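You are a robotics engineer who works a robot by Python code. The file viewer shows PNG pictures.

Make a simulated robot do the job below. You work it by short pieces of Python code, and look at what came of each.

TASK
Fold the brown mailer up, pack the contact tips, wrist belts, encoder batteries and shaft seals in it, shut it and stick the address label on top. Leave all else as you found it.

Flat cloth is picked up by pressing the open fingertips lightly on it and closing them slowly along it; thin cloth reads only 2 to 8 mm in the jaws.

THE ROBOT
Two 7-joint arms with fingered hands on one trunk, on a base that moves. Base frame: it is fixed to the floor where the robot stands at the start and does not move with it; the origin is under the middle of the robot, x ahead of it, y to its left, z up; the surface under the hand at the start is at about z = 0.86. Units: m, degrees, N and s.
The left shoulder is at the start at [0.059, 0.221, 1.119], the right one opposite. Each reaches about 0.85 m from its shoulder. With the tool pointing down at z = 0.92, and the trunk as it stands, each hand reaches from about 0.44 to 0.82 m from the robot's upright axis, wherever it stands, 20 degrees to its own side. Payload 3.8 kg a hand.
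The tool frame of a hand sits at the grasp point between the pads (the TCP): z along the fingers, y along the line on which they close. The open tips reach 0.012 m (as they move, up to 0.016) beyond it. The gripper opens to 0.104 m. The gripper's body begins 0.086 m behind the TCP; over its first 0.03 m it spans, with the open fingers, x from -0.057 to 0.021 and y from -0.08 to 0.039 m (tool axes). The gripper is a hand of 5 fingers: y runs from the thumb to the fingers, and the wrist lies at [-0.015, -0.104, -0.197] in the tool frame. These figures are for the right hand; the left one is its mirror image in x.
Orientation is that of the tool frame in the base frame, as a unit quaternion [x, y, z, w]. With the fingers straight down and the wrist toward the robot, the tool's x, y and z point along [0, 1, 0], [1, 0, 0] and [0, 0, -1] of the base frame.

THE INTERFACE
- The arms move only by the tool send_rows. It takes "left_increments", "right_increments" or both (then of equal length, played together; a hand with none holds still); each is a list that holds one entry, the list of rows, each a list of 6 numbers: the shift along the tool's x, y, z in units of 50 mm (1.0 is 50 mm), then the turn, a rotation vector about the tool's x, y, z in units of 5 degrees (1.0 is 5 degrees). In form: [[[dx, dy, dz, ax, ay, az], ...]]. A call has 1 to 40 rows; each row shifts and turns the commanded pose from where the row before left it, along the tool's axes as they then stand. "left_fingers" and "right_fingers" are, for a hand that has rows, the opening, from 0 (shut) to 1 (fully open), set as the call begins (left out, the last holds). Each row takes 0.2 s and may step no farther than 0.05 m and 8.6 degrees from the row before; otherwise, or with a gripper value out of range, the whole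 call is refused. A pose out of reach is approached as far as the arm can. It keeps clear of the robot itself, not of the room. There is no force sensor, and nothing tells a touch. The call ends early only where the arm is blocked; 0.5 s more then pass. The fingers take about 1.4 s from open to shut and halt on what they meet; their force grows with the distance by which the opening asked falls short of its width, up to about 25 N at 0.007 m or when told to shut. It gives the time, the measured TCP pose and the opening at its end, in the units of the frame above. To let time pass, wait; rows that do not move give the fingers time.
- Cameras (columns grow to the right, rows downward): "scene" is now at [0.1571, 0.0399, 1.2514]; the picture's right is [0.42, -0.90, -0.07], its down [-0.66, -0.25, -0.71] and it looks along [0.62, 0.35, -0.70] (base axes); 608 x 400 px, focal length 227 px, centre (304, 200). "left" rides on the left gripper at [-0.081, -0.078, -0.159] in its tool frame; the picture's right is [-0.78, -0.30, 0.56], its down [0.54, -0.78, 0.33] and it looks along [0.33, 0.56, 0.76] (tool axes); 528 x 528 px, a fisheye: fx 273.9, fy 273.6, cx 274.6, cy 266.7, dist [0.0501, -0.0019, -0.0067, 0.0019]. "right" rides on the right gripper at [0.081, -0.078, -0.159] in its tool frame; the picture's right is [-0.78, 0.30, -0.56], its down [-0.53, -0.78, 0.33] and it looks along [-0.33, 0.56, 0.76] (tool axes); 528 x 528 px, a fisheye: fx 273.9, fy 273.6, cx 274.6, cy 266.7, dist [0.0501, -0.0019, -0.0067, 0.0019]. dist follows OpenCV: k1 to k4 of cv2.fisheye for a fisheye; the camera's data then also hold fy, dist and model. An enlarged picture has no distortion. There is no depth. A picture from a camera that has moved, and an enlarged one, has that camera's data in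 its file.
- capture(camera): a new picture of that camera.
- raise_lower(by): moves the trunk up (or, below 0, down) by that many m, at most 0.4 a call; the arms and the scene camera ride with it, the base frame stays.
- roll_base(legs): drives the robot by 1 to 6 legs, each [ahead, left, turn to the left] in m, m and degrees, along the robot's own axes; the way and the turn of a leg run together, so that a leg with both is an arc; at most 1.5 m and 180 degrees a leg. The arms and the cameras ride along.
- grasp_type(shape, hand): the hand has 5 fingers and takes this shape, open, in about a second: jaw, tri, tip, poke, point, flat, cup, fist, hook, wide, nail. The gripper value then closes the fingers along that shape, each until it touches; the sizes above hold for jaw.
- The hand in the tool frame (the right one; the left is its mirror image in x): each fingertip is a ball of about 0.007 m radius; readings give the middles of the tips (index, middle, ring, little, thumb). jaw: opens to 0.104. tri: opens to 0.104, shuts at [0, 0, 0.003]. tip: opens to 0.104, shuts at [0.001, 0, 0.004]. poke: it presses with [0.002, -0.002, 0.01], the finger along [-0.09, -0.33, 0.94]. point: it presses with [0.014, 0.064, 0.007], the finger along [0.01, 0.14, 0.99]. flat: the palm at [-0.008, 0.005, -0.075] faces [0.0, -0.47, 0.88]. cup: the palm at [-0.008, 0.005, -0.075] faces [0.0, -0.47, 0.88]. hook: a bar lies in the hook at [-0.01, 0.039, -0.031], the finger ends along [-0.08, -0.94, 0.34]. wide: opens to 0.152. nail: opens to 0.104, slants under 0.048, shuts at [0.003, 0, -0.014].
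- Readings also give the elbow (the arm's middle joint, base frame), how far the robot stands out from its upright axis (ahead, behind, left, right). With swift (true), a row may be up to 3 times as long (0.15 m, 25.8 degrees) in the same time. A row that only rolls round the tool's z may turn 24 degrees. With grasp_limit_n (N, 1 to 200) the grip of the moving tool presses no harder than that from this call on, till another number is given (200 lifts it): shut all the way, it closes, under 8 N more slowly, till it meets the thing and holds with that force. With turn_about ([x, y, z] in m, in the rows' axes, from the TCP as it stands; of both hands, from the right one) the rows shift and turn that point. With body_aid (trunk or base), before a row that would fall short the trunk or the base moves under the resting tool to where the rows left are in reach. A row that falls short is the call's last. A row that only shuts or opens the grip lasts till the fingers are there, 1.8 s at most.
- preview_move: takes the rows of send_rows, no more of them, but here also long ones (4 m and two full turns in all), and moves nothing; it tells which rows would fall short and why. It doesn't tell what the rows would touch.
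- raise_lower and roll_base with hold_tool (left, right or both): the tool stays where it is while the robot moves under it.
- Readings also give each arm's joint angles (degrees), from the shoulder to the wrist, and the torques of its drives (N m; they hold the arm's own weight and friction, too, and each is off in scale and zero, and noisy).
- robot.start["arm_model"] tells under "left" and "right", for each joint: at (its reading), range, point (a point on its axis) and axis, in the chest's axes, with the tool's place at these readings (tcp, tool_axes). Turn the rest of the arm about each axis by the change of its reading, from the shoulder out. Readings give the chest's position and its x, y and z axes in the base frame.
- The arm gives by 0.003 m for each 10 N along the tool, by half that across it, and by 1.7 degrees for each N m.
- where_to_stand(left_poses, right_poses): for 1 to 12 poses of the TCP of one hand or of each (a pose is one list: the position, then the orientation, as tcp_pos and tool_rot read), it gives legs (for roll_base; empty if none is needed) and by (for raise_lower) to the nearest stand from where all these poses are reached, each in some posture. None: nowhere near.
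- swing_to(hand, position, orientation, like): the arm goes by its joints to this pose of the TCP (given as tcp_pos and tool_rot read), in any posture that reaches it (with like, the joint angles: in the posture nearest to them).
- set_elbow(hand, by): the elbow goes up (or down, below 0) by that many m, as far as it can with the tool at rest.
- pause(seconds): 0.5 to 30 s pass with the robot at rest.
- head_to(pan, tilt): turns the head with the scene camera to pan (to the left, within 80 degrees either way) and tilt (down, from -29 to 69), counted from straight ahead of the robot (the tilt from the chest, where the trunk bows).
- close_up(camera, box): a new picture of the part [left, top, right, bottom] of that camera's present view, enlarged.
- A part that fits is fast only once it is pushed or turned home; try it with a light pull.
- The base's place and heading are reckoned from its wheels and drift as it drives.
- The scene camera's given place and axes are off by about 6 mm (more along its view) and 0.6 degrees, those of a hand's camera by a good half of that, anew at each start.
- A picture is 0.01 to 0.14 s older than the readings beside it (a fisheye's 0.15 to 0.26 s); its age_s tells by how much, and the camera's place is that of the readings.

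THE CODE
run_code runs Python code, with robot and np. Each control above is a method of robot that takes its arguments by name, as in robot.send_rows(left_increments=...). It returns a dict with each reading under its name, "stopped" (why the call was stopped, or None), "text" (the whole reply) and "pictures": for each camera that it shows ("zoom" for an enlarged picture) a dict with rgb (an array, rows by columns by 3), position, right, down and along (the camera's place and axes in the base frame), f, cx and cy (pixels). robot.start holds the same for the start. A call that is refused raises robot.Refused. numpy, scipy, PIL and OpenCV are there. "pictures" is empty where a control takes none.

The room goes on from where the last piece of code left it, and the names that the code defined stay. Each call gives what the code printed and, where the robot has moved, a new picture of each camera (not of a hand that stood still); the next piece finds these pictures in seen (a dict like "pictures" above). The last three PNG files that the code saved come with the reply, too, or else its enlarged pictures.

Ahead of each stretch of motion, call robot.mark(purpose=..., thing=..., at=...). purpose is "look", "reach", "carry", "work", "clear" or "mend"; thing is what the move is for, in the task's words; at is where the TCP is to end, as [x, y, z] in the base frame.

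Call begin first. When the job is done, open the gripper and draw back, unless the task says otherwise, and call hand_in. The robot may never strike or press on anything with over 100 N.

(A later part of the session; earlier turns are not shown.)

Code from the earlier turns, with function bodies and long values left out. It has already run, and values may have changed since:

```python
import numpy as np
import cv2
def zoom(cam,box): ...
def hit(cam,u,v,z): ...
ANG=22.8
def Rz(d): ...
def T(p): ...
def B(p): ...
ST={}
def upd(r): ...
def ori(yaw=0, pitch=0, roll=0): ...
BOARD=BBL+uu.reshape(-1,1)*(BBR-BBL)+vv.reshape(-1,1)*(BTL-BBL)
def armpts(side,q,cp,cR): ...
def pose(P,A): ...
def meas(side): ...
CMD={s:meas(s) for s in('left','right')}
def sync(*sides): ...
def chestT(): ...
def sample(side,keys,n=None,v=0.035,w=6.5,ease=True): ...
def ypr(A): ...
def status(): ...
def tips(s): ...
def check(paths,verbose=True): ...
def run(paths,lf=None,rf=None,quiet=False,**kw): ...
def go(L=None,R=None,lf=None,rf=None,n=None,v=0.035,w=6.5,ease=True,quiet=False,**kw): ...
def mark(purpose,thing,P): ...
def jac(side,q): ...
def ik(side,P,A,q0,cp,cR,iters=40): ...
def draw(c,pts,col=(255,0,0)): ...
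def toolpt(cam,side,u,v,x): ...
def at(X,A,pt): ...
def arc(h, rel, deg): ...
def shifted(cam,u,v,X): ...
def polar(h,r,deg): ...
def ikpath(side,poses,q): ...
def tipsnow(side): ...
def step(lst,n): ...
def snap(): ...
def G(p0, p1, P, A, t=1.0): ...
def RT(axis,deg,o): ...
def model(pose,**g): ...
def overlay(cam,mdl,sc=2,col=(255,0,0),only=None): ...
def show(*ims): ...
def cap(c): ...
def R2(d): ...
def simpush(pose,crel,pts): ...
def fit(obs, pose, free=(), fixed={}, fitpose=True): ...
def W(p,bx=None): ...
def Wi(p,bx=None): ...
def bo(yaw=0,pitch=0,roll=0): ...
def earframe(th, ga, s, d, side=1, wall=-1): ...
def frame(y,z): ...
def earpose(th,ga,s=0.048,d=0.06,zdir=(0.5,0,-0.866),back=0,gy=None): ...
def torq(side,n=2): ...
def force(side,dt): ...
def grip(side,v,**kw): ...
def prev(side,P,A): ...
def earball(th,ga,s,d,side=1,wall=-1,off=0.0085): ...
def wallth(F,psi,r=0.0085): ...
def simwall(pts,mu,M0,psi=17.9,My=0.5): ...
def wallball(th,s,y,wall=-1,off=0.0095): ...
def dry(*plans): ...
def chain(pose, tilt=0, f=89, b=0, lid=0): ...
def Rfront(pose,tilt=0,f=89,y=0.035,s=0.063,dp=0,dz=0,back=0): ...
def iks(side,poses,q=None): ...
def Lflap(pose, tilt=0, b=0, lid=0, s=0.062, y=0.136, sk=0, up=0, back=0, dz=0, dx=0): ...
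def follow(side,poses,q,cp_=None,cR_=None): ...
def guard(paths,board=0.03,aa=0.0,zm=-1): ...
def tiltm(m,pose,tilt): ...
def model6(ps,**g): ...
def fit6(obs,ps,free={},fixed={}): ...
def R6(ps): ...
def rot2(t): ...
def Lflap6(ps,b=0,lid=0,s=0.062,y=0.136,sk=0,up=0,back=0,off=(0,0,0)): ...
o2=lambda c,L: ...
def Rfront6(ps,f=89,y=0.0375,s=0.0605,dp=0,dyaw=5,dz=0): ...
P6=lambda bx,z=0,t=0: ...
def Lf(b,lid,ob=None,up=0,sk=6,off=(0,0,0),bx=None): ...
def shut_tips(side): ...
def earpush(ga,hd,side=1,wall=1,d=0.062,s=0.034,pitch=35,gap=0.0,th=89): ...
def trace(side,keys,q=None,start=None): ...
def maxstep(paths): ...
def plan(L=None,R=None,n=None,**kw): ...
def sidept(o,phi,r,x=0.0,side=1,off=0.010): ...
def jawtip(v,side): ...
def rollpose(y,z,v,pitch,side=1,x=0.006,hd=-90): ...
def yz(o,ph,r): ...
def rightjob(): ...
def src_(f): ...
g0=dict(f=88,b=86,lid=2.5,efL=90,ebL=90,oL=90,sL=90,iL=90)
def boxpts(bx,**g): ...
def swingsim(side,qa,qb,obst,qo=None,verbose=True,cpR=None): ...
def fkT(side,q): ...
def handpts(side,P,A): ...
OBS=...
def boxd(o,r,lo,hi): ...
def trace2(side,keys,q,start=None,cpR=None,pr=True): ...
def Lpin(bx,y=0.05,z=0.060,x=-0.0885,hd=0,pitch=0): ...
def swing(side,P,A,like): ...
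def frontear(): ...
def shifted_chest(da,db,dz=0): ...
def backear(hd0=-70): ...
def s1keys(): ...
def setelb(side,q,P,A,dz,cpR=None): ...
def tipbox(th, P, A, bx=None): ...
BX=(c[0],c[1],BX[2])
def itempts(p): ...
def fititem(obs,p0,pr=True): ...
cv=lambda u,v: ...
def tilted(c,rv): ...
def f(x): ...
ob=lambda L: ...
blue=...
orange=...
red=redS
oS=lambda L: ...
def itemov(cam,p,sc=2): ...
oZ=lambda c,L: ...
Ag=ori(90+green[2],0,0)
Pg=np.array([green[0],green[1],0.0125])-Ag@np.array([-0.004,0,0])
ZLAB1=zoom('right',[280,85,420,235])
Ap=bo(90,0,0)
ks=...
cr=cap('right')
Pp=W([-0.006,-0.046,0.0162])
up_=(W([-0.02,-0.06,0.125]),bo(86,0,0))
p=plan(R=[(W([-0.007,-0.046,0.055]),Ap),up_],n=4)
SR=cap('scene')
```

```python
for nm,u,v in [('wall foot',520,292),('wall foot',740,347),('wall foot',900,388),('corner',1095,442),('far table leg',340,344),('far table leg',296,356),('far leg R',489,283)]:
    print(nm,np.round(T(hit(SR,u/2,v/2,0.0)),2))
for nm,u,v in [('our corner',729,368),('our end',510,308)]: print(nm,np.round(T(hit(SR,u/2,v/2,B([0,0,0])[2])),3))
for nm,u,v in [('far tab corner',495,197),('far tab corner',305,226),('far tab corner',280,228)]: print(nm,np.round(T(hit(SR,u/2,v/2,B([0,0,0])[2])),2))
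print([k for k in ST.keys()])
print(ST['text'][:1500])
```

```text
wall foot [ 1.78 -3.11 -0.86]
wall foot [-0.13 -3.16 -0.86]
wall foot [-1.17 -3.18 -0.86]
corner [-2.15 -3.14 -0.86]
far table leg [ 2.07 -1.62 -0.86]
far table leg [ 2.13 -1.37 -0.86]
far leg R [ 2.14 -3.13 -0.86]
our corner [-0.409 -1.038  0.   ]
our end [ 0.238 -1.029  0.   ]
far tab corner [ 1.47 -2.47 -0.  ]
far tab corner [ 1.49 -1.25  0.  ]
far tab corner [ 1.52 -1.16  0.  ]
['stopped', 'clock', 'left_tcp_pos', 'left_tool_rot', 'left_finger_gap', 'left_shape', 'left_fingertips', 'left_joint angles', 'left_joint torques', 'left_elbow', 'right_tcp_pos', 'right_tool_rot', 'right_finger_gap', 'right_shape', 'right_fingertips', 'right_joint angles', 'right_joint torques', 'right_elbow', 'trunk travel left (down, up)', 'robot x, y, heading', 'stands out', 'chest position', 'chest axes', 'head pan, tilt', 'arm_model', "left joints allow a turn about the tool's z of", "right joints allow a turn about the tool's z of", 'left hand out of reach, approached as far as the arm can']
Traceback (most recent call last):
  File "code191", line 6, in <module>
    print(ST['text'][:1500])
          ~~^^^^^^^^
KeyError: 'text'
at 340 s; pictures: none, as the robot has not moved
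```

```python
print(ST['robot x, y, heading'], ST['stands out'], ST['trunk travel left (down, up)'])
def axisT():
    x,y,h=ST['robot x, y, heading']; p=T(np.array([x,y,0.86])); return np.array([p[0],p[1],h-ANG])
print(axisT(), ANG)
cpn,cRn=chestT(); ax0=axisT(); CH=(Rz(-ax0[2])@(cpn-[ax0[0],ax0[1],0]),Rz(-ax0[2])@cRn); print(np.round(CH[0],4))
def stand2(a,b,h): return (np.array([a,b,0])+Rz(h)@CH[0],Rz(h)@CH[1])
BXt=(0.03,0.07,45)
# left turn
P0,A0=CMD['left']; 
def Lturn(t,lag=0):
    bx=tuple(np.array(BX)*(1-t)+np.array(BXt)*t); return (W([-0.0885,0.047,0.0605],bx),ori(-44+(BXt[2]+lag+44)*t,0,0))
q=trace2('left',[Lturn(t,6) for t in (0.25,0.5,0.75,1)],np.array(ST['left_joint angles']))
def pickpose(it,z=0.0125,hd=180):
    yw=it[2]+90; yw=hd+((yw-hd+90)%180-90); A=ori(yw,0,0); return (np.array([it[0],it[1],z])-A@np.array([-0.004,0,0]),A)
for st in [(0.58,-0.52,180),(0.60,-0.58,180),(0.62,-0.55,170)]:
    cpR=stand2(*st); print(st)
    ks=[pickpose(blue),pickpose(orange),pickpose(red),(W([-0.004,0.04,0.13],BXt),ori(BXt[2]+90,0,0)),(W([-0.004,0.04,0.016],BXt),ori(BXt[2]+90,0,0))]
    q,e,ea=ik('right',*ks[0],[55,25,-55,100,20,-90,60],*cpR,iters=200)
    trace2('right',ks,q,start=ks[0],cpR=cpR)
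```

```text
[0.0411, 0.0141, 22.2] [0.7, 0.376, 0.448, 0.348] [-0.28, 0.176]
[-0.6461  0.064  -0.6   ] 22.8
[-0.0041 -0.0027  0.3488]
[-0.087 -0.008  0.06 ] [56, 37, -50, 88, 48, -66, 18] elb [-0.4   0.44  0.21] {'printer': 0.122, 'green': 0.219, 'yellow': 0.312, 'brd': 0.395, 'table': 0.091, '-err': -0.0}
[-0.073 -0.064  0.06 ] [56, 29, -54, 93, 27, -82, 52] elb [-0.39  0.4   0.19] {'printer': 0.1, 'green': 0.191, 'yellow': 0.247, 'brd': 0.306, 'table': 0.095, '-err': -0.0}
[-0.048 -0.117  0.06 ] [59, 13, -58, 85, 14, -99, 76] elb [-0.36  0.32  0.19] {'printer': 0.088, 'green': 0.162, 'yellow': 0.213, 'brd': 0.233, 'table': 0.095, '-err': -0.0}
[-0.011 -0.164  0.06 ] [64, -7, -57, 60, 7, -108, 95] elb [-0.35  0.22  0.21] {'printer': 0.066, 'green': 0.162, 'yellow': 0.177, 'brd': 0.184, 'table': 0.095, '-err': -0.0}
(0.58, -0.52, 180)
[ 0.524 -0.649  0.012] [55, -5, -69, 78, 12, -86, 67] elb [ 0.31 -0.35  0.17] {'printer': 0.623, 'green': 0.613, 'yellow': 0.481, 'brd': 0.11, 'table': 0.047, '-err': -0.0}
[ 0.594 -0.587  0.012] [48, -3, -74, 95, 5, -102, 80] elb [ 0.34 -0.34  0.14] {'printer': 0.624, 'green': 0.614, 'yellow': 0.492, 'brd': 0.131, 'table': 0.047, '-err': -0.0}
[ 0.442 -0.488  0.012] [47, 27, -63, 111, 16, -90, 67] elb [ 0.35 -0.18  0.15] {'printer': 0.564, 'green': 0.545, 'yellow': 0.367, 'brd': 0.173, 'table': 0.047, '-err': -0.0}
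[ 0.009 -0.082  0.13 ] [60, 59, -35, 60, 42, -71, 36] elb [ 0.4  -0.05  0.27] {'printer': 0.183, 'green': 0.254, 'yellow': 0.228, 'brd': 0.177, 'table': 0.077, '-err': -0.0}
[ 0.009 -0.082  0.016] [52, 55, -37, 53, 40, -57, 39] elb [ 0.4  -0.07  0.24] {'printer': 0.166, 'green': 0.223, 'yellow': 0.239, 'brd': 0.262, 'table': 0.051, '-err': -0.0}
(0.6, -0.58, 180)
[ 0.524 -0.649  0.012] [54, 5, -66, 85, 14, -85, 63] elb [ 0.33 -0.36  0.16] {'printer': 0.643, 'green': 0.633, 'yellow': 0.481, 'brd': 0.11, 'table': 0.047, '-err': -0.0}
[ 0.594 -0.587  0.012] [47, 8, -71, 103, 7, -101, 76] elb [ 0.36 -0.34  0.14] {'printer': 0.644, 'green': 0.634, 'yellow': 0.492, 'brd': 0.131, 'table': 0.047, '-err': -0.0}
[ 0.442 -0.488  0.012] [45, 36, -59, 113, 20, -84, 63] elb [ 0.39 -0.2   0.16] {'printer': 0.601, 'green': 0.545, 'yellow': 0.367, 'brd': 0.173, 'table': 0.047, '-err': -0.0}
[ 0.009 -0.082  0.13 ] [80, 47, -38, 24, 39, -60, 17] elb [ 0.36 -0.15  0.31] {'printer': 0.183, 'green': 0.254, 'yellow': 0.228, 'brd': 0.177, 'table': 0.077, '-err': -0.0}
[ 0.009 -0.082  0.016] [72, 42, -37, 14, 41, -45, 16] elb [ 0.35 -0.17  0.28] {'printer': 0.166, 'green': 0.223, 'yellow': 0.241, 'brd': 0.262, 'table': 0.052, '-err': -0.008}
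(0.62, -0.55, 170)
[ 0.524 -0.649  0.012] [60, -15, -70, 62, 15, -75, 58] elb [ 0.38 -0.38  0.2 ] {'printer': 0.698, 'green': 0.682, 'yellow': 0.481, 'brd': 0.11, 'table': 0.047, '-err': -0.0}
[ 0.594 -0.587  0.012] [51, -8, -75, 86, 8, -93, 73] elb [ 0.4  -0.35  0.16] {'printer': 0.692, 'green': 0.685, 'yellow': 0.492, 'brd': 0.131, 'table': 0.047, '-err': -0.0}
[ 0.442 -0.488  0.012] [53, 18, -65, 96, 19, -81, 57] elb [ 0.42 -0.22  0.16] {'printer': 0.601, 'green': 0.545, 'yellow': 0.367, 'brd': 0.173, 'table': 0.047, '-err': -0.0}
[ 0.009 -0.082  0.13 ] [85, 30, -45, 18, 35, -55, 22] elb [ 0.39 -0.15  0.32] {'printer': 0.183, 'green': 0.254, 'yellow': 0.228, 'brd': 0.177, 'table': 0.077, '-err': -0.016}
[ 0.009 -0.082  0.016] [74, 30, -49, 18, 39, -43, 27] elb [ 0.39 -0.16  0.27] {'printer': 0.166, 'green': 0.223, 'yellow': 0.255, 'brd': 0.262, 'table': 0.053, '-err': -0.027}
at 340 s; pictures: none, as the robot has not moved
```

```python
BXt=(0.04,0.085,45)
Rtrav=(np.array([-0.20,-0.10,0.16]),ori(12,15,0))
Rk=[(np.array([-0.09,0.05,0.145]),ori(38,5,0)),Rtrav]
trace2('right',Rk,np.array(ST['right_joint angles']))
Lk=[(CMD['left'][0]+[0,0,0.005],ori(-43,0,0))]+[Lturn(t,6) for t in (0.25,0.5,0.75,1)]
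# right leads, left follows
n=20
pl=sample('left',Lk,n=n); pr=sample('right',Rk,n=11); pr=pr+[pr[-1]]*(n-11)
p={'left':pl,'right':pr}; print(maxstep(p)); guard(p)
mark('carry','brown mailer',Lk[-1][0])
r=upd(robot.head_to(pan=-5,tilt=36))
r=run(p)
cl=cap('left'); cr=cap('right'); sc=cap('scene')
g1=dict(f=86,b=86,lid=2.5,efL=90,ebL=90,oL=90,sL=90,iL=90,efR=90,ebR=90,oR=90,sR=90,iR=90)
m_=model(BXt,**g1); show(overlay(cl,m_),overlay(cr,m_),overlay(sc,m_))
```

```text
[-0.037 -0.171  0.145] [89, 35, -86, 97, 67, -54, 29] elb [-0.36 -0.31  0.32] {'printer': 0.129, 'green': 0.188, 'yellow': 0.216, 'brd': 0.105, 'table': 0.165, '-err': -0.0}
[-0.037 -0.357  0.16 ] [85, 74, -85, 140, 39, -62, 66] elb [-0.51 -0.43  0.33] {'printer': 0.128, 'green': 0.151, 'yellow': 0.12, 'brd': 0.11, 'table': 0.182, '-err': -0.0}
0.7003624350487143
rows 20 board 0.105 arm-arm 0.047 zmin 0.095 ikerr 0.0001 every row is in reach
left jaw p [-0.0575  0.054   0.0604] ypr [50.9 -0.2  0.1] err mm [-1.7 -1.6 -0.1] deg 0.3 gap 0.0 q [65.6, -4.7, -58.4, 60.2, 9.9, -106.8, 94.6] elb [-0.35   0.233  0.215]
right jaw p [-0.198  -0.0988  0.1591] ypr [12.2 14.8 -0.1] err mm [ 2.   1.2 -0.9] deg 0.3 gap 0.0638 q [84.8, 73.3, -84.5, 139.8, 39.1, -61.9, 65.7] elb [-0.503 -0.431  0.327]
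at 347 s; pictures: scene, right, left, v208.png, v209.png, v210.png
```

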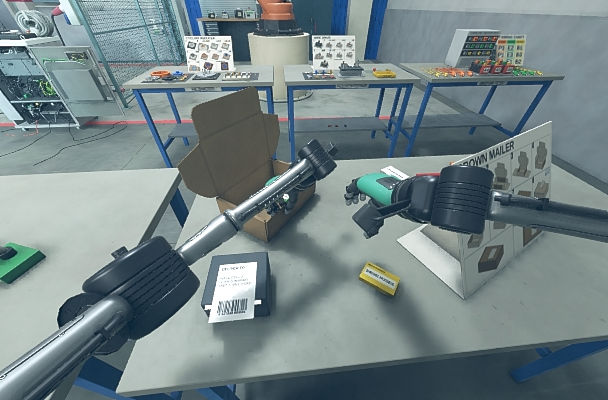

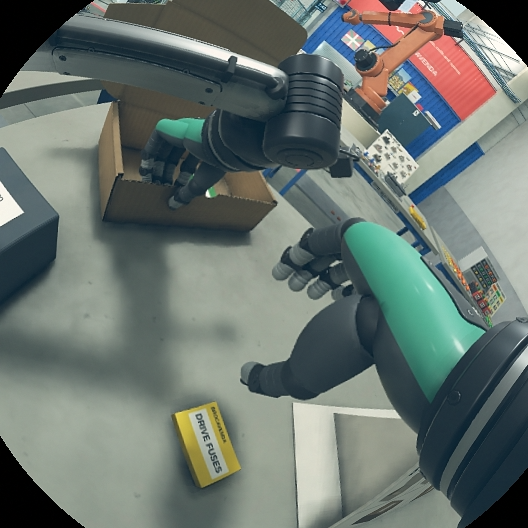

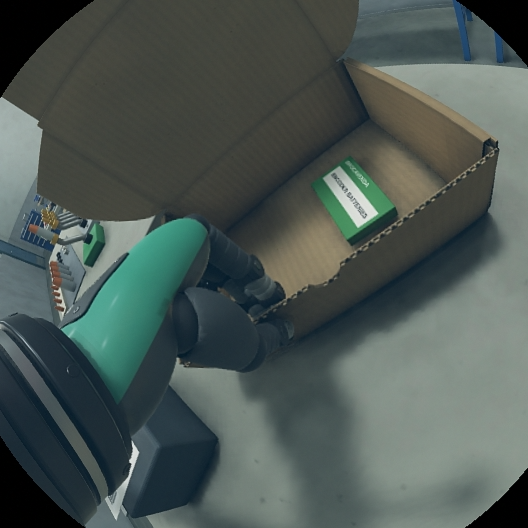

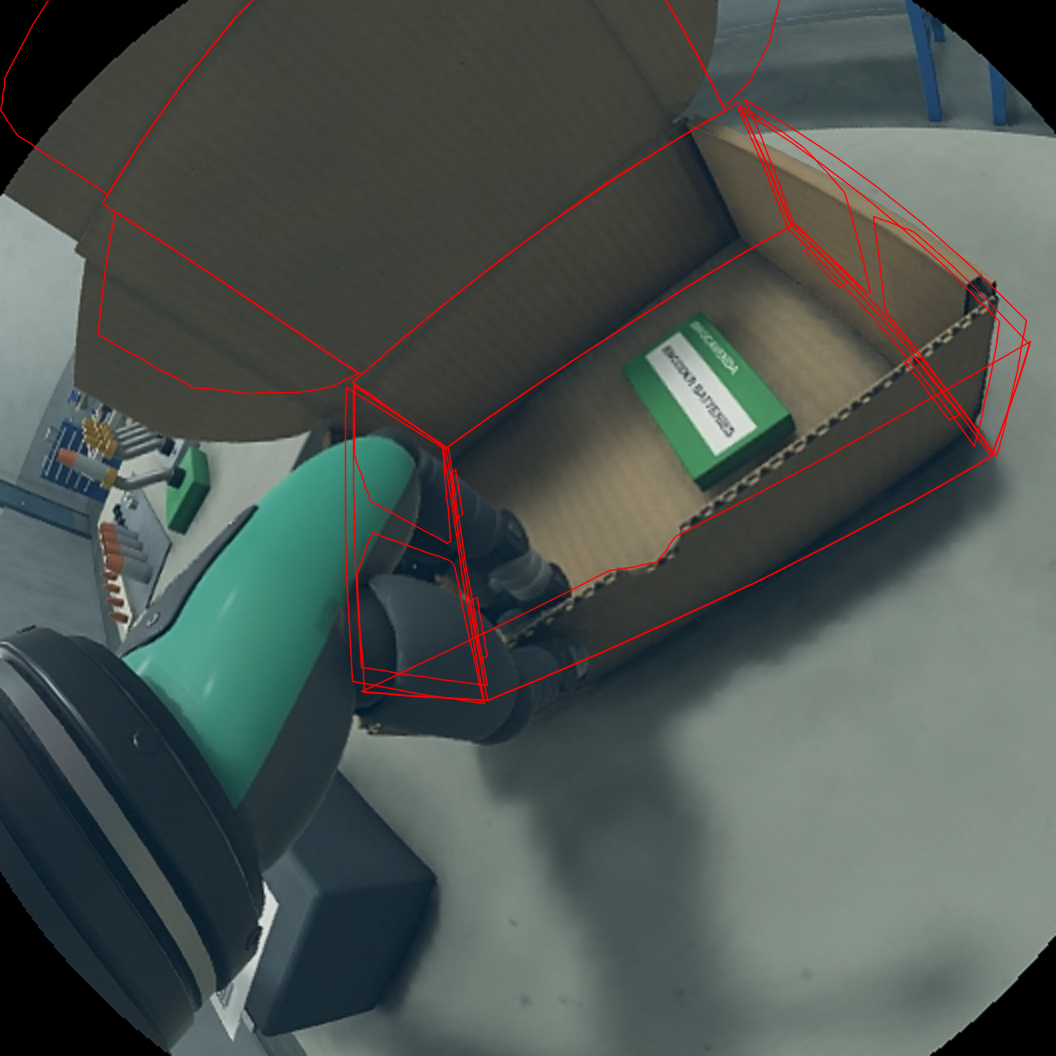

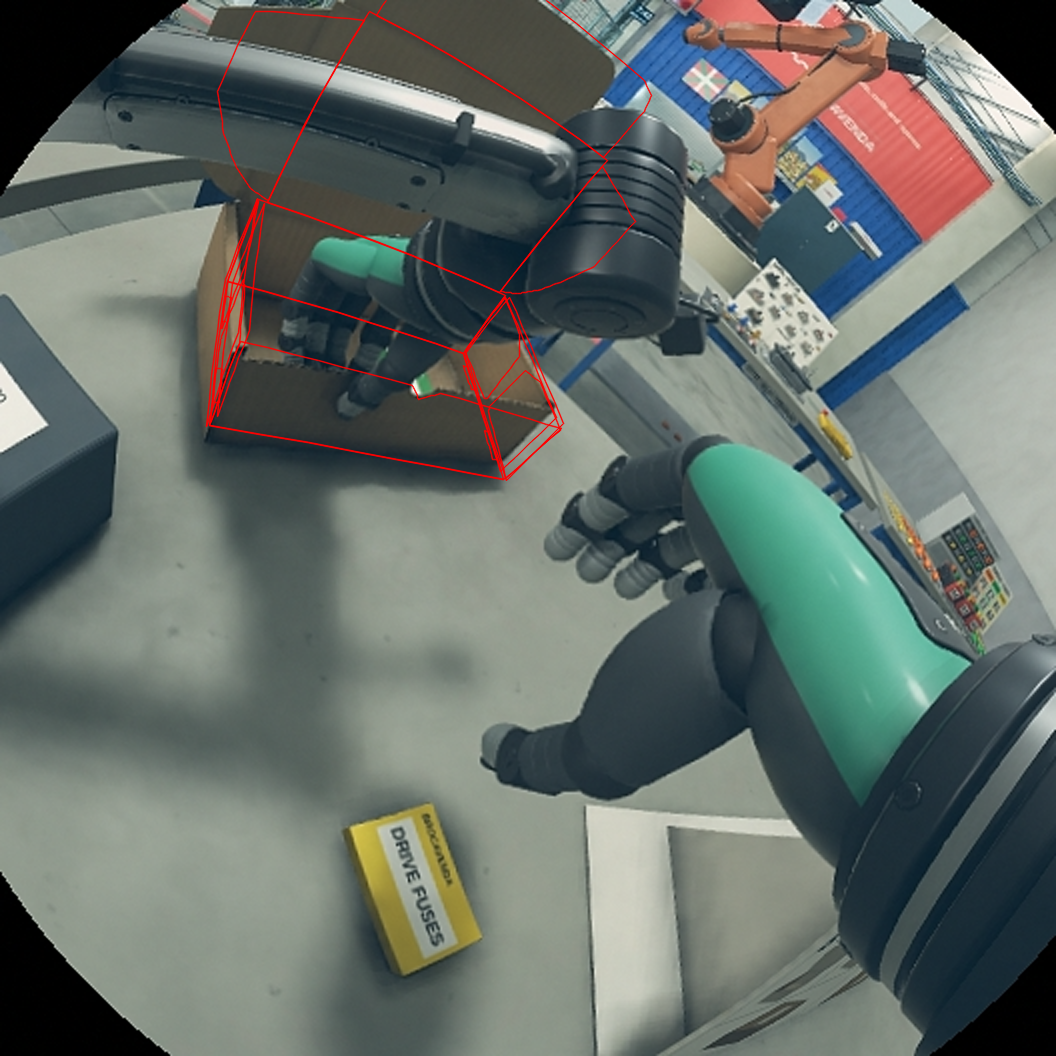

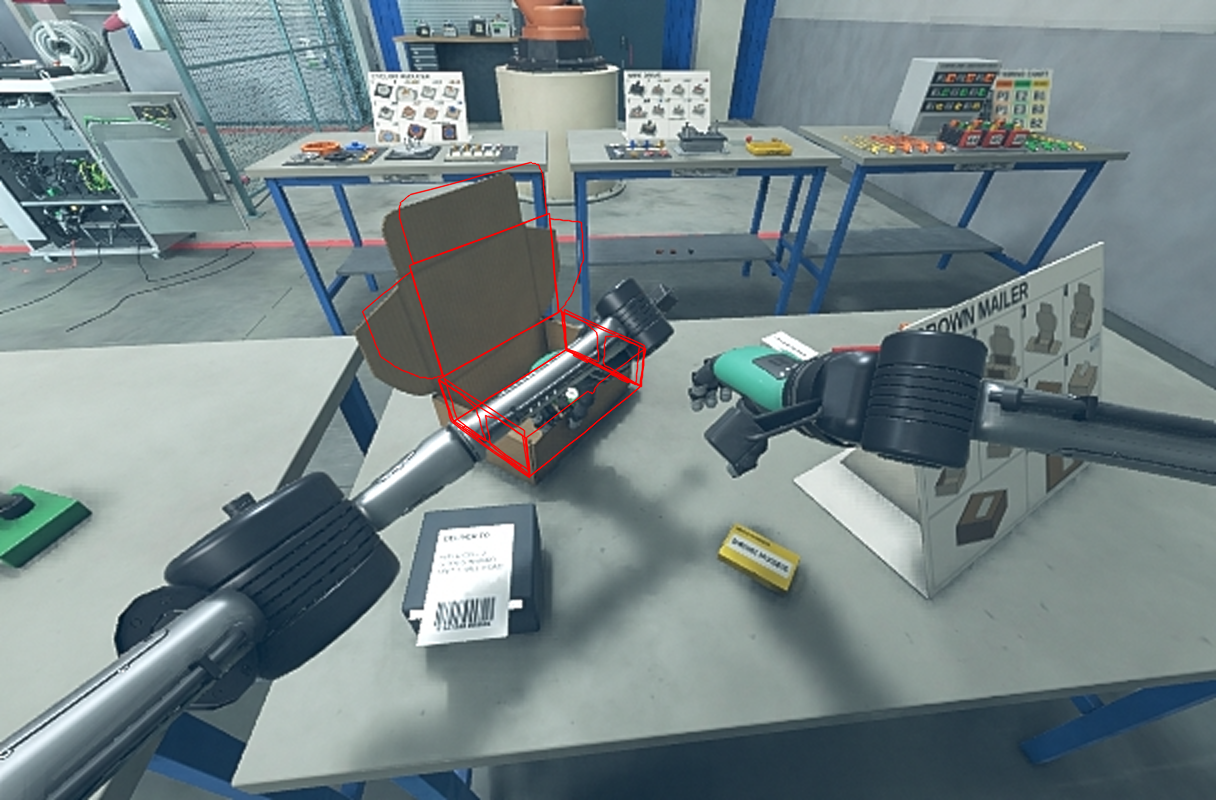

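```python
obs=o2(cl,[('base',3,741,237),('f',5,697,520)][:1])+o2(cl,[('b',3,690,128)])+o2(cr,[('base',1,207,437),('base',0,501,464)])
BX,g=fit(obs,(0.033,0.094,52),{},fixed=g1)
P0,A0=CMD['left']
Ltrav=(np.array([-0.225,0.42,0.17]),ori(3,22,0))
Lk=[(P0+[0,0,0.048],ori(50,7,0)),(np.array([-0.15,0.11,0.135]),ori(30,12,0)),(np.array([-0.215,0.27,0.16]),ori(12,18,0)),Ltrav]
trace2('left',Lk,np.array(ST['left_joint angles']))
p=plan(L=Lk,n=12)
mark('clear','brown mailer front wall',Ltrav[0])
grip('left',0.35)
r=run(p)
sc=cap('scene'); cr=cap('right'); m_=model(BX,**g1); show(overlay(sc,m_),overlay(cr,m_))
```

```text
pose [ 0.0307  0.0939 51.801 ] {'f': 86.0, 'b': 86.0, 'lid': 2.5, 'efL': 90.0, 'ebL': 90.0, 'oL': 90.0, 'sL': 90.0, 'iL': 90.0, 'efR': 90.0, 'ebR': 90.0, 'oR': 90.0, 'sR': 90.0, 'iR': 90.0} res mm [3.  5.5 3.2 4.4]
[-0.084  0.044  0.108] [76, -2, -72, 63, 22, -110, 100] elb [-0.33  0.24  0.26] {'printer': 0.08, 'green': 0.175, 'yellow': 0.196, 'brd': 0.185, 'table': 0.107, '-err': -0.0}
[-0.099  0.152  0.135] [87, 25, -89, 111, 36, -110, 107] elb [-0.33  0.38  0.31] {'printer': 0.067, 'green': 0.146, 'yellow': 0.208, 'brd': 0.184, 'table': 0.148, '-err': -0.0}
[-0.014  0.302  0.16 ] [88, 73, -90, 143, 30, -85, 88] elb [-0.49  0.55  0.33] {'printer': 0.06, 'green': 0.16, 'yellow': 0.256, 'brd': 0.266, 'table': 0.172, '-err': -0.019}
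[0.098 0.403 0.17 ] [84, 113, -88, 143, 37, -38, 61] elb [-0.69  0.56  0.36] {'printer': 0.107, 'green': 0.278, 'yellow': 0.391, 'brd': 0.468, 'table': 0.189, '-err': -0.029}
rows 14 board 0.179 arm-arm 0.022 zmin 0.126 ikerr 0.0331 left hand would fall short: row 9, 10, 11, 12, 13, 14 (row 9: joint 4 at its end (1 is at the shoulder); short by 0.02 m and 2.0 degrees; another posture of the arm reaches the last pose; with body_aid the robot looks for a place from which the rows are in reach)
Traceback (most recent call last):
  File "code194", line 7, in <module>
    p=plan(L=Lk,n=12)
  File "code115", line 9, in plan
    return guard(p,**kw)
  File "code93", line 12, in guard
    assert bm>board and dm>aa and z_>zm and (n>40 or 'every row is in reach' in txt),'guard'
           ^^^^^^^^^^^^^^^^^^^^^^^^^^^^^^^^^^^^^^^^^^^^^^^^^^^^^^^^^^^^^^^^^^^^^^^^^
AssertionError: guard
at 347 s; pictures: scene
```

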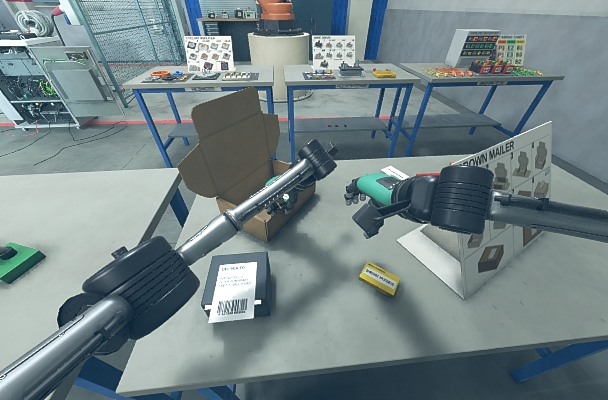

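```python
Ltrav=(np.array([-0.165,0.45,0.15]),ori(0,8,0))
Lk=[(P0+[0,0,0.048],ori(50,7,0)),(np.array([-0.13,0.13,0.125]),ori(27,7,0)),(np.array([-0.17,0.28,0.135]),ori(8,6,0)),Ltrav]
trace2('left',Lk,np.array(ST['left_joint angles']))
p=plan(L=Lk,n=12)
mark('clear','brown mailer front wall',Ltrav[0])
grip('left',0.35)
r=run(p)
sc=cap('scene'); cr=cap('right'); m_=model(BX,**g1); show(overlay(sc,m_),overlay(cr,m_))
```

```text
[-0.084  0.044  0.108] [76, -2, -72, 63, 22, -110, 100] elb [-0.33  0.24  0.26] {'printer': 0.08, 'green': 0.175, 'yellow': 0.196, 'brd': 0.185, 'table': 0.107, '-err': -0.0}
[-0.071  0.149  0.125] [76, 29, -77, 109, 31, -106, 95] elb [-0.35  0.4   0.27] {'printer': 0.076, 'green': 0.159, 'yellow': 0.214, 'brd': 0.193, 'table': 0.146, '-err': -0.0}
[0.022 0.273 0.135] [72, 70, -71, 131, 42, -78, 71] elb [-0.48  0.55  0.31] {'printer': 0.061, 'green': 0.175, 'yellow': 0.269, 'brd': 0.287, 'table': 0.161, '-err': -0.0}
[0.159 0.374 0.15 ] [71, 96, -70, 120, 66, -46, 36] elb [-0.6   0.58  0.36] {'printer': 0.11, 'green': 0.285, 'yellow': 0.4, 'brd': 0.47, 'table': 0.172, '-err': -0.0}
rows 14 board 0.187 arm-arm 0.035 zmin 0.128 ikerr 0.0001 every row is in reach
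left jaw p [-0.1681  0.4481  0.1521] ypr [ 0.  8. -0.] err mm [-3.1 -1.9  2.1] deg 0.0 gap 0.038 q [55.2, 98.0, -55.2, 121.1, 66.5, -44.5, 37.3] elb [-0.605  0.578  0.37 ]
right jaw p [-0.198  -0.0985  0.1591] ypr [12.2 14.7 -0.2] err mm [ 2.   1.5 -0.9] deg 0.4 gap 0.0638 q [84.7, 73.3, -84.6, 139.8, 39.0, -61.8, 65.8] elb [-0.504 -0.43   0.328]
at 351 s; pictures: scene, left, v211.png, v212.png
```

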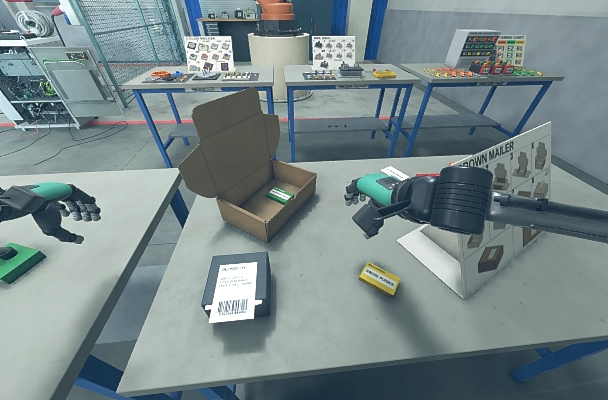

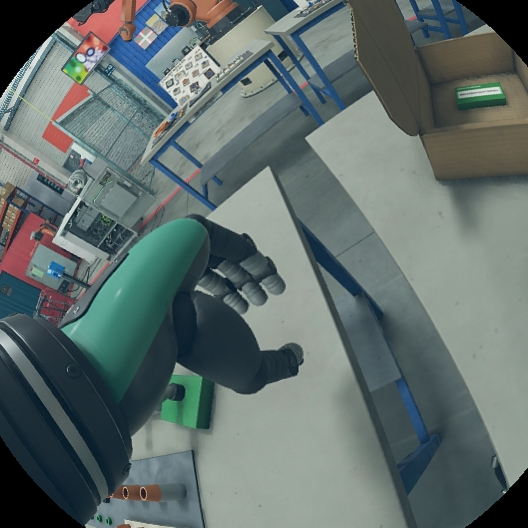

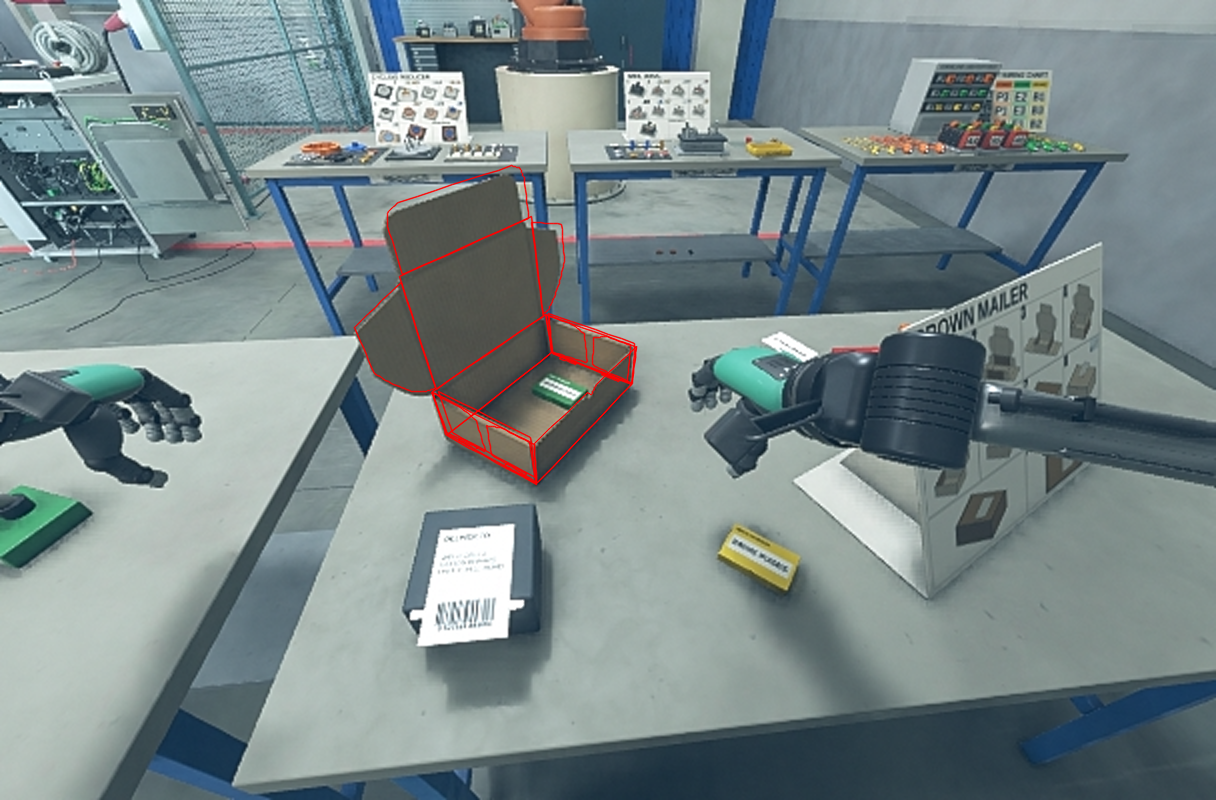

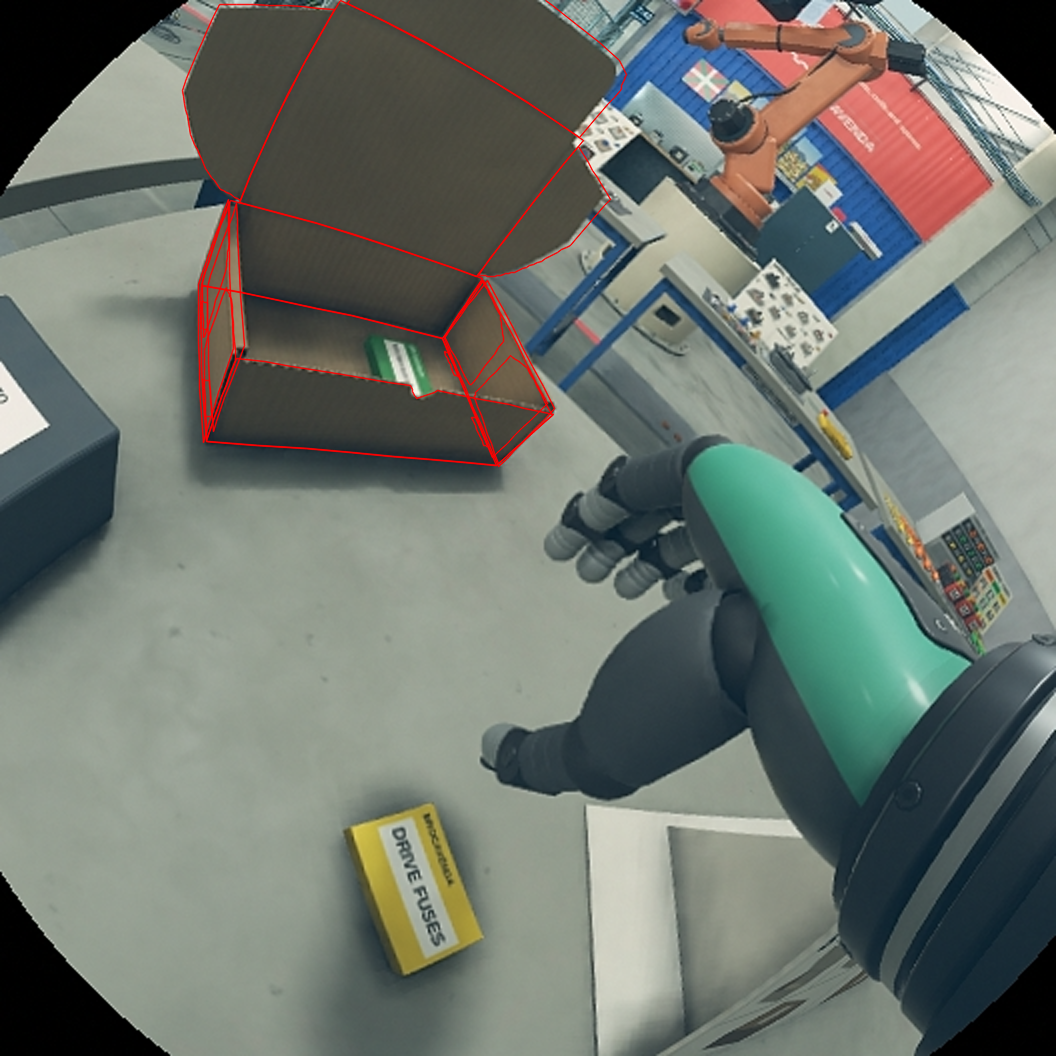

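```python
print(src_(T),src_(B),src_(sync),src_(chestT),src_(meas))
def legto(p,q):
    th=np.radians(q[2]-p[2]); d=(Rz(-p[2])@np.array([q[0]-p[0],q[1]-p[1],0]))[:2]
    if abs(th)<1e-6: return [float(d[0]),float(d[1]),0.0]
    V=np.array([[np.sin(th),-(1-np.cos(th))],[1-np.cos(th),np.sin(th)]])/th
    u=np.linalg.solve(V,d); return [float(u[0]),float(u[1]),float(np.degrees(th))]
def legpath(p,leg,n=12):
    out=[]
    for t in np.linspace(0,1,n+1)[1:]:
        th=np.radians(leg[2]*t); V=np.eye(2) if abs(th)<1e-6 else np.array([[np.sin(th),-(1-np.cos(th))],[1-np.cos(th),np.sin(th)]])/th
        d=Rz(p[2])@np.r_[V@(np.array(leg[:2])*t),0]; out.append(np.array([p[0]+d[0],p[1]+d[1],p[2]+leg[2]*t]))
    return out
LEGS=np.array([[-0.36,0.29],[-0.36,0.49],[-0.35,-0.97],[0.23,-0.97],[0.23,0.29],[0.23,0.49]])
def route(wps,extra=None):
    ax=axisT(); O=[];Rr=[]
    for s in('left','right'):
        o,r,_=armpts(s,np.array(ST[s+'_joint angles']),*chestT()); h,hr=handpts(s,*meas(s)); tp=tips(s)
        O+=[o,h,tp]; Rr+=[r,hr,np.full(5,0.012)]
    O=(np.vstack(O)-[ax[0],ax[1],0])@Rz(ax[2]); Rr=np.concatenate(Rr); ob=boxpts(BX,**g1) if extra is None else extra
    legs=[]; p=ax
    for w in wps:
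        lg=legto(p,w); legs.append(lg); d={}
        for x in legpath(p,lg):
            o=O@Rz(x[2]).T+[x[0],x[1],0]
            dd={'brd':(np.linalg.norm(o[:,None]-BOARD[None],axis=2).min(1)-Rr).min(),'box':(np.linalg.norm(o[:,None]-ob[None],axis=2).min(1)-Rr).min(),'printer':boxd(o,Rr,*OBS['printer']),
                'leg':np.linalg.norm(LEGS-x[:2],axis=1).min(),'edge':boxd(np.array([[x[0],x[1],0]]),0,[-0.41,-1.035,-1],[0.28,0.351,1])}
            for k in dd: d[k]=min(d.get(k,9),dd[k])
        print(np.round(w,2),'leg',np.round(lg,2),{k:round(float(v),2) for k,v in d.items()}); p=np.array(w)
    return legs
WP=[(-0.87,0.0,0),(-0.90,-0.95,0),(-0.25,-1.56,80),(0.25,-1.53,112),(0.72,-0.95,172),(0.60,-0.52,180)]
legs=route(WP)
```

```text
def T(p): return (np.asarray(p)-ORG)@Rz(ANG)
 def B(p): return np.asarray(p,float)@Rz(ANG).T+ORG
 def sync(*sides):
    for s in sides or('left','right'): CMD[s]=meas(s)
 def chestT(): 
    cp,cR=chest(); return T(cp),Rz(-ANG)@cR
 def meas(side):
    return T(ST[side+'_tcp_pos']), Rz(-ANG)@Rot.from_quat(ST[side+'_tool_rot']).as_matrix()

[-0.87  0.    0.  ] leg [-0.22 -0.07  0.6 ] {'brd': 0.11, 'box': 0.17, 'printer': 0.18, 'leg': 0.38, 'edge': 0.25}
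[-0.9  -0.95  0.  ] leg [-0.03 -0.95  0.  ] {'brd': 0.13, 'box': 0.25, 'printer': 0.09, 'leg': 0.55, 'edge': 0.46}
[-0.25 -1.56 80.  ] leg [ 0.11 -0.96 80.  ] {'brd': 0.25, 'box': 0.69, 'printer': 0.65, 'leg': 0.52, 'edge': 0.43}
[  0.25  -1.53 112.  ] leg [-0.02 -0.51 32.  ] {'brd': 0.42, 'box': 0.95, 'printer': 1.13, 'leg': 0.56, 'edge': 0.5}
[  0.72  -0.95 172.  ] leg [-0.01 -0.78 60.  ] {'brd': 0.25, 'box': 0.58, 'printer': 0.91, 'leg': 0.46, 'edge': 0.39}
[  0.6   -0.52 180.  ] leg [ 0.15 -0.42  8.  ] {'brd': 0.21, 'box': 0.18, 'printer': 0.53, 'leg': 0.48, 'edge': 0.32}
at 351 s; pictures: none, as the robot has not moved
```

```python
def drive(legs,**kw):
    ax0=axisT(); r=upd(robot.roll_base(legs=[[float(x) for x in l] for l in legs],**kw)); ax1=axisT()
    print('stopped',r['stopped'],'axis',np.round(ax1,3))
    Rr=Rz(ax1[2]-ax0[2])
    for s in CMD: CMD[s]=(Rr@(CMD[s][0]-[ax0[0],ax0[1],0])+[ax1[0],ax1[1],0],Rr@CMD[s][1])
    status(); return r
mark('reach','wrist belts',np.array([0.10,-0.66,0.10]))
r=drive(legs[:3])
SE=cap('scene'); show(cv2.resize(SE['rgb'],None,fx=2,fy=2,interpolation=cv2.INTER_CUBIC))
```

```text
stopped None axis [-0.251 -1.567 76.9  ]
left jaw p [-0.5227 -1.018   0.1525] ypr [77.6  7.7  0.1] err mm [ 0.6 -4.8  2.5] deg 0.3 gap 0.038 q [55.2, 97.9, -55.2, 121.1, 66.4, -44.6, 37.4] elb [-0.741 -1.418  0.369]
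right jaw p [ 0.0032 -1.1668  0.1605] ypr [89.6 14.8 -0.1] err mm [-2.9 -0.4  0.5] deg 0.2 gap 0.0638 q [84.7, 73.3, -84.6, 139.8, 39.0, -61.8, 65.8] elb [ 0.262 -1.537  0.329]
at 364 s; pictures: scene, right, left, v213.png
```

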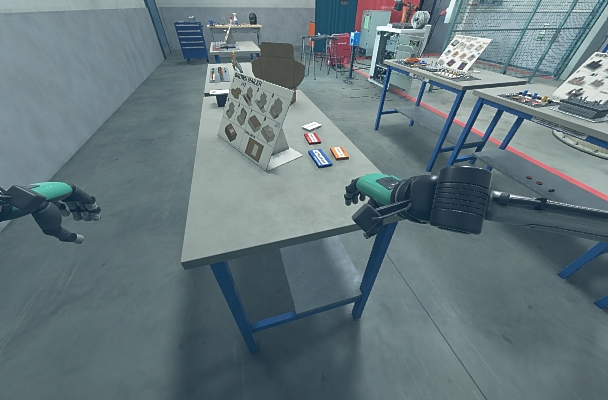

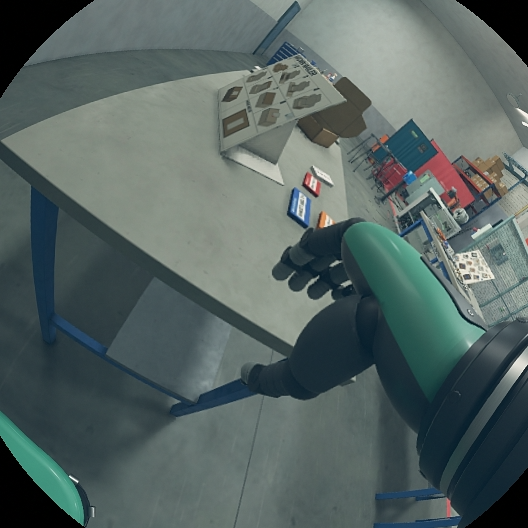

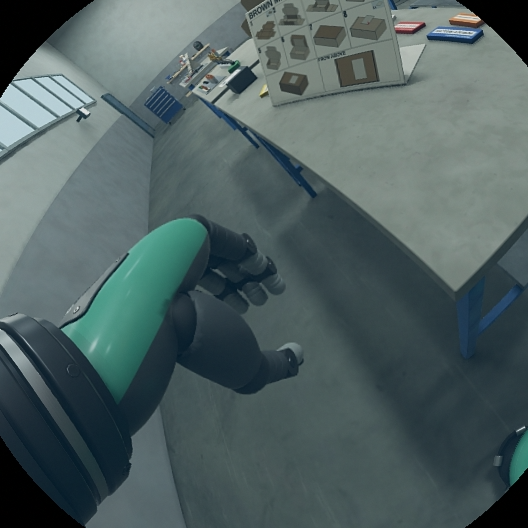

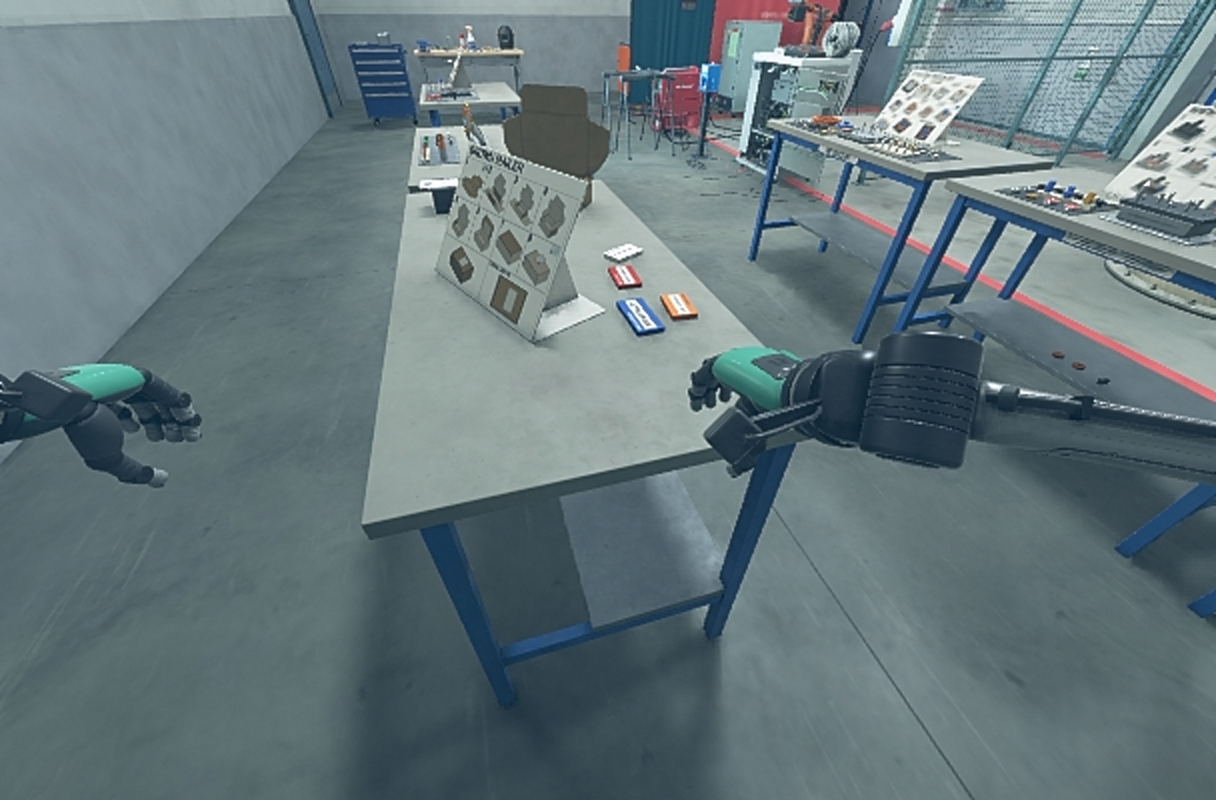

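```python
zi=zoom('scene',[290,112,365,172]); zb=zoom('scene',[212,65,302,175])
for nm,u,v in [('near corner',362,524),('board BR',533,341),('board BL',437,270),('plate corner',605,311)]: print(nm,np.round(T(hit(SE,u/2,v/2,0.86)),3))
for nm,u,v in [('leg',507,703),('leg',713,636),('far leg',858,343),('far leg',1125,553)]: print(nm,np.round(T(hit(SE,u/2,v/2,0.0)),3))
show(cv2.resize(zi['rgb'],None,fx=2,fy=2,interpolation=cv2.INTER_CUBIC),cv2.resize(zb['rgb'],None,fx=2,fy=2,interpolation=cv2.INTER_CUBIC))
```

```text
near corner [-0.395 -1.04   0.   ]
board BR [-0.114 -0.701  0.   ]
board BL [-0.275 -0.323 -0.   ]
plate corner [ 0.053 -0.634  0.   ]
leg [-0.33 -1.01 -0.86]
leg [ 0.249 -1.028 -0.86 ]
far leg [ 1.706  0.07  -0.86 ]
far leg [ 1.664 -1.217 -0.86 ]
at 364 s; pictures: v214.png, v215.png
```

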